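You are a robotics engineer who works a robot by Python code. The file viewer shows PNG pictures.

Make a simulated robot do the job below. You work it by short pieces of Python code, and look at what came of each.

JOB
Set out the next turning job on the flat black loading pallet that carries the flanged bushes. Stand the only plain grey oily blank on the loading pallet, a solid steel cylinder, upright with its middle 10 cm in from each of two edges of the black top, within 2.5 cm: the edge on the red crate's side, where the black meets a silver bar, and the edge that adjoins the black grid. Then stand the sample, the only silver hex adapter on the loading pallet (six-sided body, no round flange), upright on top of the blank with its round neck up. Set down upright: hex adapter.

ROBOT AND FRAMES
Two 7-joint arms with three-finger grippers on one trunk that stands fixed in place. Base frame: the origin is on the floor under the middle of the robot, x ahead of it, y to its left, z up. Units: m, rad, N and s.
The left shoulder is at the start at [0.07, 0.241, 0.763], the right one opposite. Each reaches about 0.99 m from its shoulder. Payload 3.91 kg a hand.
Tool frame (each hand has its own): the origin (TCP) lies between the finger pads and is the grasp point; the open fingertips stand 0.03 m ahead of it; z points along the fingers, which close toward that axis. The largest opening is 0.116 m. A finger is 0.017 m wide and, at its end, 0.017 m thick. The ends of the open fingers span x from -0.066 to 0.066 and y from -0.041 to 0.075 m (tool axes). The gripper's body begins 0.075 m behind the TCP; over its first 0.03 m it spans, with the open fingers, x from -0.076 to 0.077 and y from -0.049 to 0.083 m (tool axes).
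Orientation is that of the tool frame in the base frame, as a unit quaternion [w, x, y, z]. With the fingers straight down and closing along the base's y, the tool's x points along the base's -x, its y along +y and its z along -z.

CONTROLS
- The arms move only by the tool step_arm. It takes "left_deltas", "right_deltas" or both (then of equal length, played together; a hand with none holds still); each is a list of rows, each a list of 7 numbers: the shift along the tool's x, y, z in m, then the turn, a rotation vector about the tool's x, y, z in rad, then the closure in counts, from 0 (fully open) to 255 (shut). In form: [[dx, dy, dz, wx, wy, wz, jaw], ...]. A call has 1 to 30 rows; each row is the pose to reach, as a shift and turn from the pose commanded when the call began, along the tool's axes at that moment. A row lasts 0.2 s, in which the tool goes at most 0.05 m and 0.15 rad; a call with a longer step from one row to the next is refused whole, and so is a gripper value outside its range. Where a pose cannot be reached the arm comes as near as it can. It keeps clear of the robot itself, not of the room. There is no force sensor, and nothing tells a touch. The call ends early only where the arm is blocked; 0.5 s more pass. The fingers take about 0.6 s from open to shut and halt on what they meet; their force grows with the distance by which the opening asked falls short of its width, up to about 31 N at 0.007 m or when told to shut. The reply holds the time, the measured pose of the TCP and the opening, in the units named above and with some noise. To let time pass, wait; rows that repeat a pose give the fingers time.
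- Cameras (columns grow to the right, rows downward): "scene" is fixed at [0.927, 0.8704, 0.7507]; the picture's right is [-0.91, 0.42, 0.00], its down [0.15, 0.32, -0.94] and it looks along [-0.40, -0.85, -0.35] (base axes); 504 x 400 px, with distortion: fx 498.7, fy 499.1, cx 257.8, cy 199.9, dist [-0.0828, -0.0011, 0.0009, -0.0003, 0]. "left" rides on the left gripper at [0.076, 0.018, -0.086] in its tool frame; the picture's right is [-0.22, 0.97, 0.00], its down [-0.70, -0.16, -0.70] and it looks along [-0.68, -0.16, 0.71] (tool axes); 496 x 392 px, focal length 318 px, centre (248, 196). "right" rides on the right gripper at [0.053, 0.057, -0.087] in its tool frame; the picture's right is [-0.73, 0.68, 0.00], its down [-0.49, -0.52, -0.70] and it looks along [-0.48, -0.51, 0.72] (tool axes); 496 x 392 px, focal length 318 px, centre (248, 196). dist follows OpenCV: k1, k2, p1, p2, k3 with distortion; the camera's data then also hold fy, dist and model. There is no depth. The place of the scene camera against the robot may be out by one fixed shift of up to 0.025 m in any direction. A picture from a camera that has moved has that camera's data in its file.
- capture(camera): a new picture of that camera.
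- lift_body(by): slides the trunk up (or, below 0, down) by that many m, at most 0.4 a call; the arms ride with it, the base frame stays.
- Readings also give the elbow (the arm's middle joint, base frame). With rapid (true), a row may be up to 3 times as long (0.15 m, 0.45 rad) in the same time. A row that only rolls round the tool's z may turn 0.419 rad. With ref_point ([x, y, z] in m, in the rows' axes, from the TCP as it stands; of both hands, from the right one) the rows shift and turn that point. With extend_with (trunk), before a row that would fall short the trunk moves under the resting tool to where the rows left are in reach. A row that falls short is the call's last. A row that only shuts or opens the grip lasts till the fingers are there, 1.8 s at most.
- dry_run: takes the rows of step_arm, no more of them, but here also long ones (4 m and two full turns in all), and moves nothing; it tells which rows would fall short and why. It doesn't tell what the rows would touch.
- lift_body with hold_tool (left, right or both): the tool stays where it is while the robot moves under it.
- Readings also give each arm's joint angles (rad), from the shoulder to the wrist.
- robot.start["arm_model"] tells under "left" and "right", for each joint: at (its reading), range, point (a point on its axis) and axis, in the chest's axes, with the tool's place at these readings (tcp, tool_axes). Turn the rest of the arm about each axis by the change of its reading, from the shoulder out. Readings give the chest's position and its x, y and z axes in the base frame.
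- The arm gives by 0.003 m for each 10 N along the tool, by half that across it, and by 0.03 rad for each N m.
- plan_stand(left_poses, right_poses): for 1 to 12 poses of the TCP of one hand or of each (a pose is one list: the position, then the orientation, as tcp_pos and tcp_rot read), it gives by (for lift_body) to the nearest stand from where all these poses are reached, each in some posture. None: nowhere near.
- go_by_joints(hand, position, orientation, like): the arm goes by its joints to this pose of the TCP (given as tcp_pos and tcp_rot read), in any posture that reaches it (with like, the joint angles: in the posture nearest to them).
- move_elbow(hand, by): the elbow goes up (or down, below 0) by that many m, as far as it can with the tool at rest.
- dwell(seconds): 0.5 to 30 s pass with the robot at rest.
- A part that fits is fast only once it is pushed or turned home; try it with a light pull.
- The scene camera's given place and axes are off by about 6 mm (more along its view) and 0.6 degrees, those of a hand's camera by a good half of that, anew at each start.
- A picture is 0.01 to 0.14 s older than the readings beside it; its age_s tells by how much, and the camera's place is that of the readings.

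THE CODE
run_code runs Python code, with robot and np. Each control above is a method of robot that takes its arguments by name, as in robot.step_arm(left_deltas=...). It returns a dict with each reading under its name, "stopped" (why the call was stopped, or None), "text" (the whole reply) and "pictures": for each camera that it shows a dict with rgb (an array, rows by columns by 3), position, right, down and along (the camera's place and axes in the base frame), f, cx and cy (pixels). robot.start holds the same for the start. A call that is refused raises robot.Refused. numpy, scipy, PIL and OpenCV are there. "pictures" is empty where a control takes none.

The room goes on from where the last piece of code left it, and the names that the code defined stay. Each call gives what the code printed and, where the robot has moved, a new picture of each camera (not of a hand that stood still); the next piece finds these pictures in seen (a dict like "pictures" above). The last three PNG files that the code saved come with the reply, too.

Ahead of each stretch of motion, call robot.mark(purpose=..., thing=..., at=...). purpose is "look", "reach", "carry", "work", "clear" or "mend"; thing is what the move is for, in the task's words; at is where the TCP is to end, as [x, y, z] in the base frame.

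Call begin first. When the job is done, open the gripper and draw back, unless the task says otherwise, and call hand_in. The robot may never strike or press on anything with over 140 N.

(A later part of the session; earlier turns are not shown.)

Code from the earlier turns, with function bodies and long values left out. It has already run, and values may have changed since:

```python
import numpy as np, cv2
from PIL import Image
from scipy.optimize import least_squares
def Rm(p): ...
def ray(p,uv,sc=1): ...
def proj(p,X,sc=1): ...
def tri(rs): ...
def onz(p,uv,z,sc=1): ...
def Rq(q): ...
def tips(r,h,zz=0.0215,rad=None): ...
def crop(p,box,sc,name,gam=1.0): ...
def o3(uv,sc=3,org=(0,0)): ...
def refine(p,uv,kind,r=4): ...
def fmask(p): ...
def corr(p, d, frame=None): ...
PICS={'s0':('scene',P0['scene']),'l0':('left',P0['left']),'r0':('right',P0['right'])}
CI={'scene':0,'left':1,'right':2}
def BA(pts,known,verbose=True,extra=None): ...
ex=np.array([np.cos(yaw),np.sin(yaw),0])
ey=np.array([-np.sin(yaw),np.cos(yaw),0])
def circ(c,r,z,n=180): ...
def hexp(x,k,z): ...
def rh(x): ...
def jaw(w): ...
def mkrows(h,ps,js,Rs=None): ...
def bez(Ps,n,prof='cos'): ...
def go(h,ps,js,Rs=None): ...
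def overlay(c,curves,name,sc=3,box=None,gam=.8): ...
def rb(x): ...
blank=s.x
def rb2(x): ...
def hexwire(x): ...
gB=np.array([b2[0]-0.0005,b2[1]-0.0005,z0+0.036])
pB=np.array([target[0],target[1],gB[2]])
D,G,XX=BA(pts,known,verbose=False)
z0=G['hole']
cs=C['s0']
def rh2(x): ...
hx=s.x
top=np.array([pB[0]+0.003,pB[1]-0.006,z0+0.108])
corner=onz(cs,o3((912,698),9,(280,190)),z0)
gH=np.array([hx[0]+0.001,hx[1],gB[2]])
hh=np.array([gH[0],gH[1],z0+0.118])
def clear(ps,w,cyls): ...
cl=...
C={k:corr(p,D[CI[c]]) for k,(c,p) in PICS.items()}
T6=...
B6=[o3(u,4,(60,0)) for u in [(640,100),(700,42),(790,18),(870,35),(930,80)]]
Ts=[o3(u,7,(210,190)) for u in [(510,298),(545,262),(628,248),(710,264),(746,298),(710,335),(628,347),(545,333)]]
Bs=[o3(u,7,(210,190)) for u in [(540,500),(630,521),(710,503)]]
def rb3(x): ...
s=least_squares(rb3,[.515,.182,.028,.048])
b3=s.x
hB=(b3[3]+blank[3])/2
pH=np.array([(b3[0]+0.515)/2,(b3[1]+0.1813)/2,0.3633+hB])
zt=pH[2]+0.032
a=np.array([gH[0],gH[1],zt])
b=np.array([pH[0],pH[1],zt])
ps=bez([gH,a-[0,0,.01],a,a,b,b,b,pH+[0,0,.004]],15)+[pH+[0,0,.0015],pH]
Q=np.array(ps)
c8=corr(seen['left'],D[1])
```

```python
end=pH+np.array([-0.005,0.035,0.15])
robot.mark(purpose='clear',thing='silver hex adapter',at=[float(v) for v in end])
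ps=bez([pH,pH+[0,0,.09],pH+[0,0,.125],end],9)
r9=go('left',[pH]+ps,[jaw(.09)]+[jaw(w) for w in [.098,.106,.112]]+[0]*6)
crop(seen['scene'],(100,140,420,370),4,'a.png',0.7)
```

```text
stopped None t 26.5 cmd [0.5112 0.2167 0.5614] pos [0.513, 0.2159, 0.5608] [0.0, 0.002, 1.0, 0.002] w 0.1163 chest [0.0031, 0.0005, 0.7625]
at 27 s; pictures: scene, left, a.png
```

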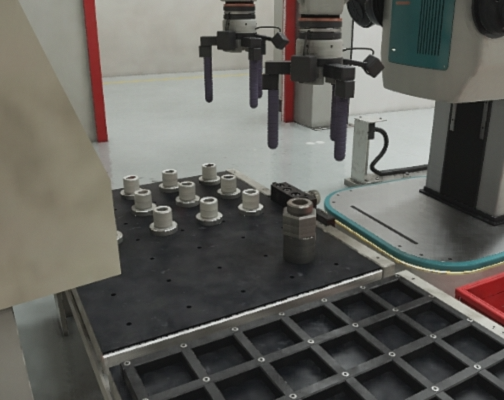

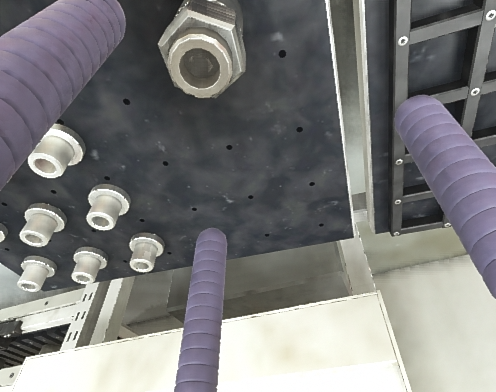

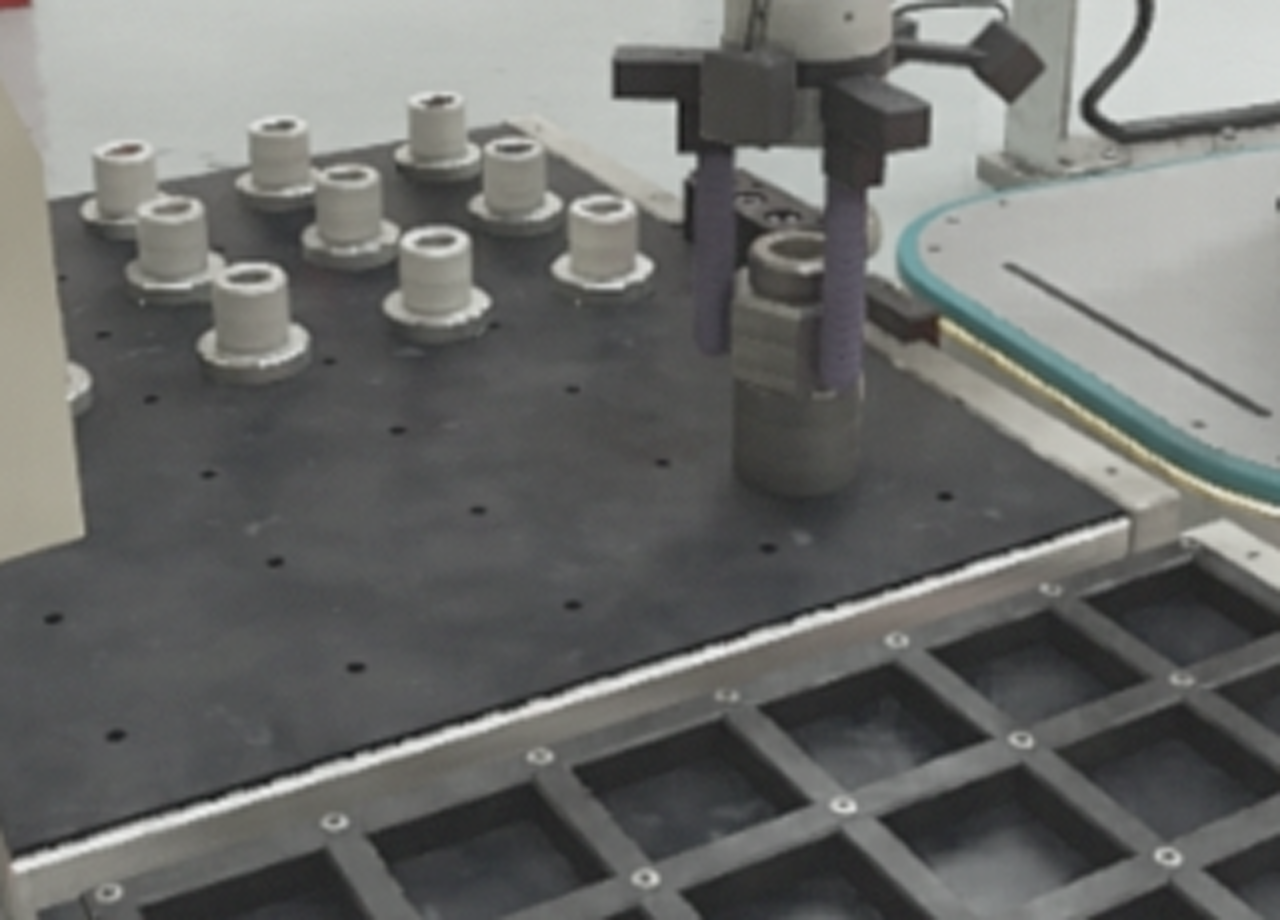

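```python
sf=corr(robot.capture(camera='scene')['pictures']['scene'],D[0])
overlay(sf,[circ(b3,b3[2],z0,40),circ(b3,b3[2],z0+hB,40),circ(pH,.022,z0+hB+hx[5],40),np.linspace(corner,corner+.2*ex,40),np.linspace(corner,corner-.2*ey,40)],'a.png',sc=8,box=(250,180,400,305),gam=.7)
d0=np.abs(cv2.GaussianBlur(sf['rgb'].astype(float),(3,3),0)-cv2.GaussianBlur(cs['rgb'].astype(float),(3,3),0)).max(2)
Image.fromarray(cv2.resize(np.clip(d0*4,0,255).astype(np.uint8),None,fx=2,fy=2)).save('b.png')
B=np.array([b3[0],b3[1],z0]); print('to bar edge',(B-corner)@ex,'to grid edge',-(B-corner)@ey)
```

```text
to bar edge 0.10202497371151817 to grid edge 0.10104152510408378
at 27 s; pictures: a.png, b.png
```

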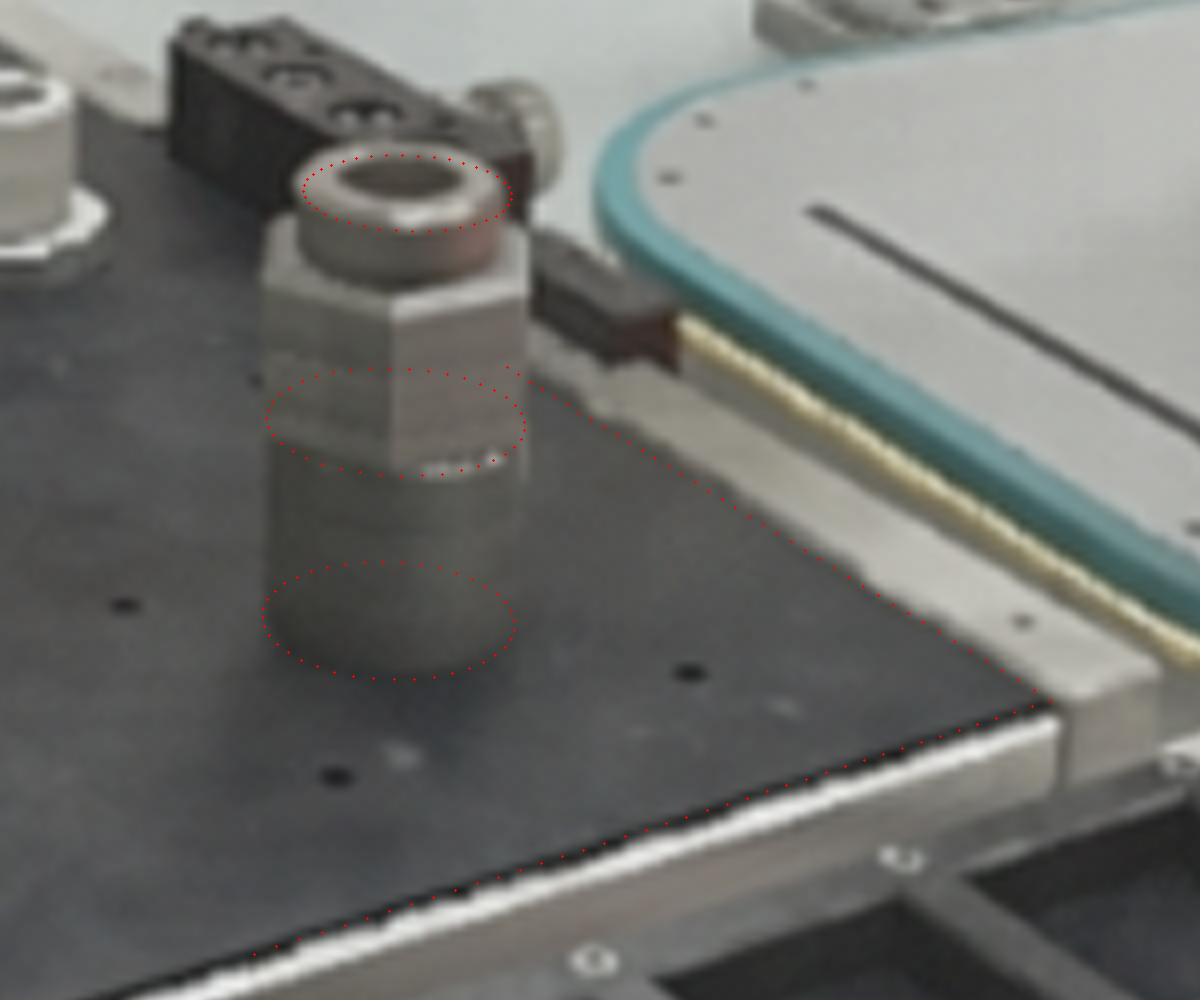

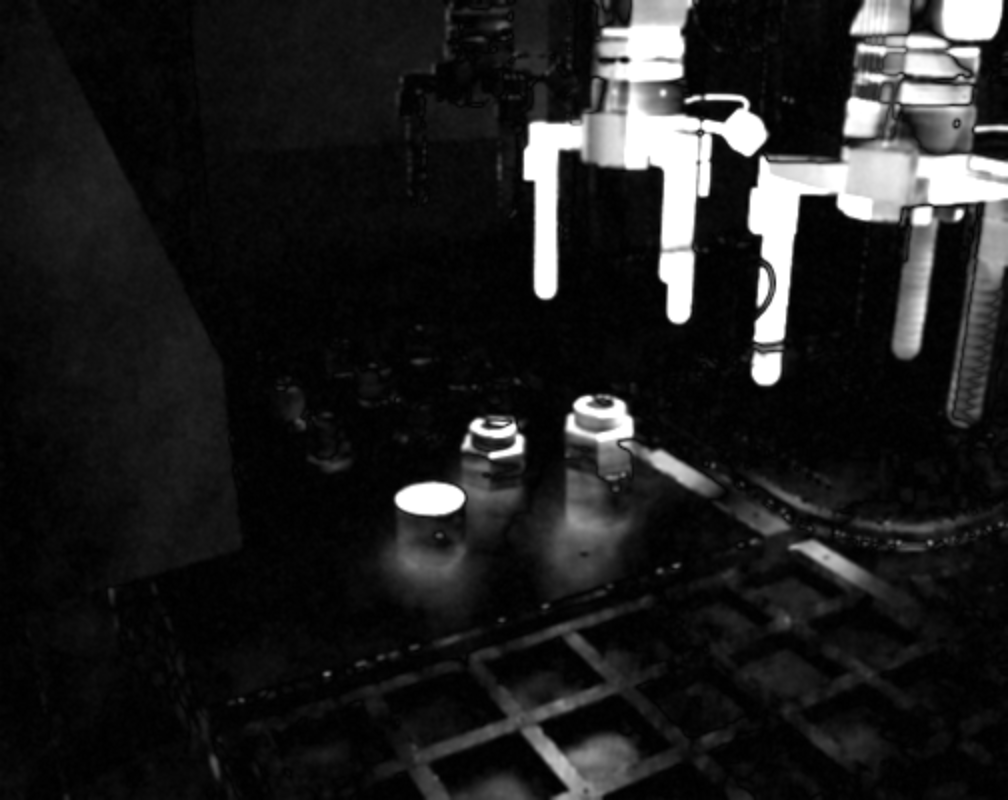

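Request:
hand_in()

```text
Handed in.
```

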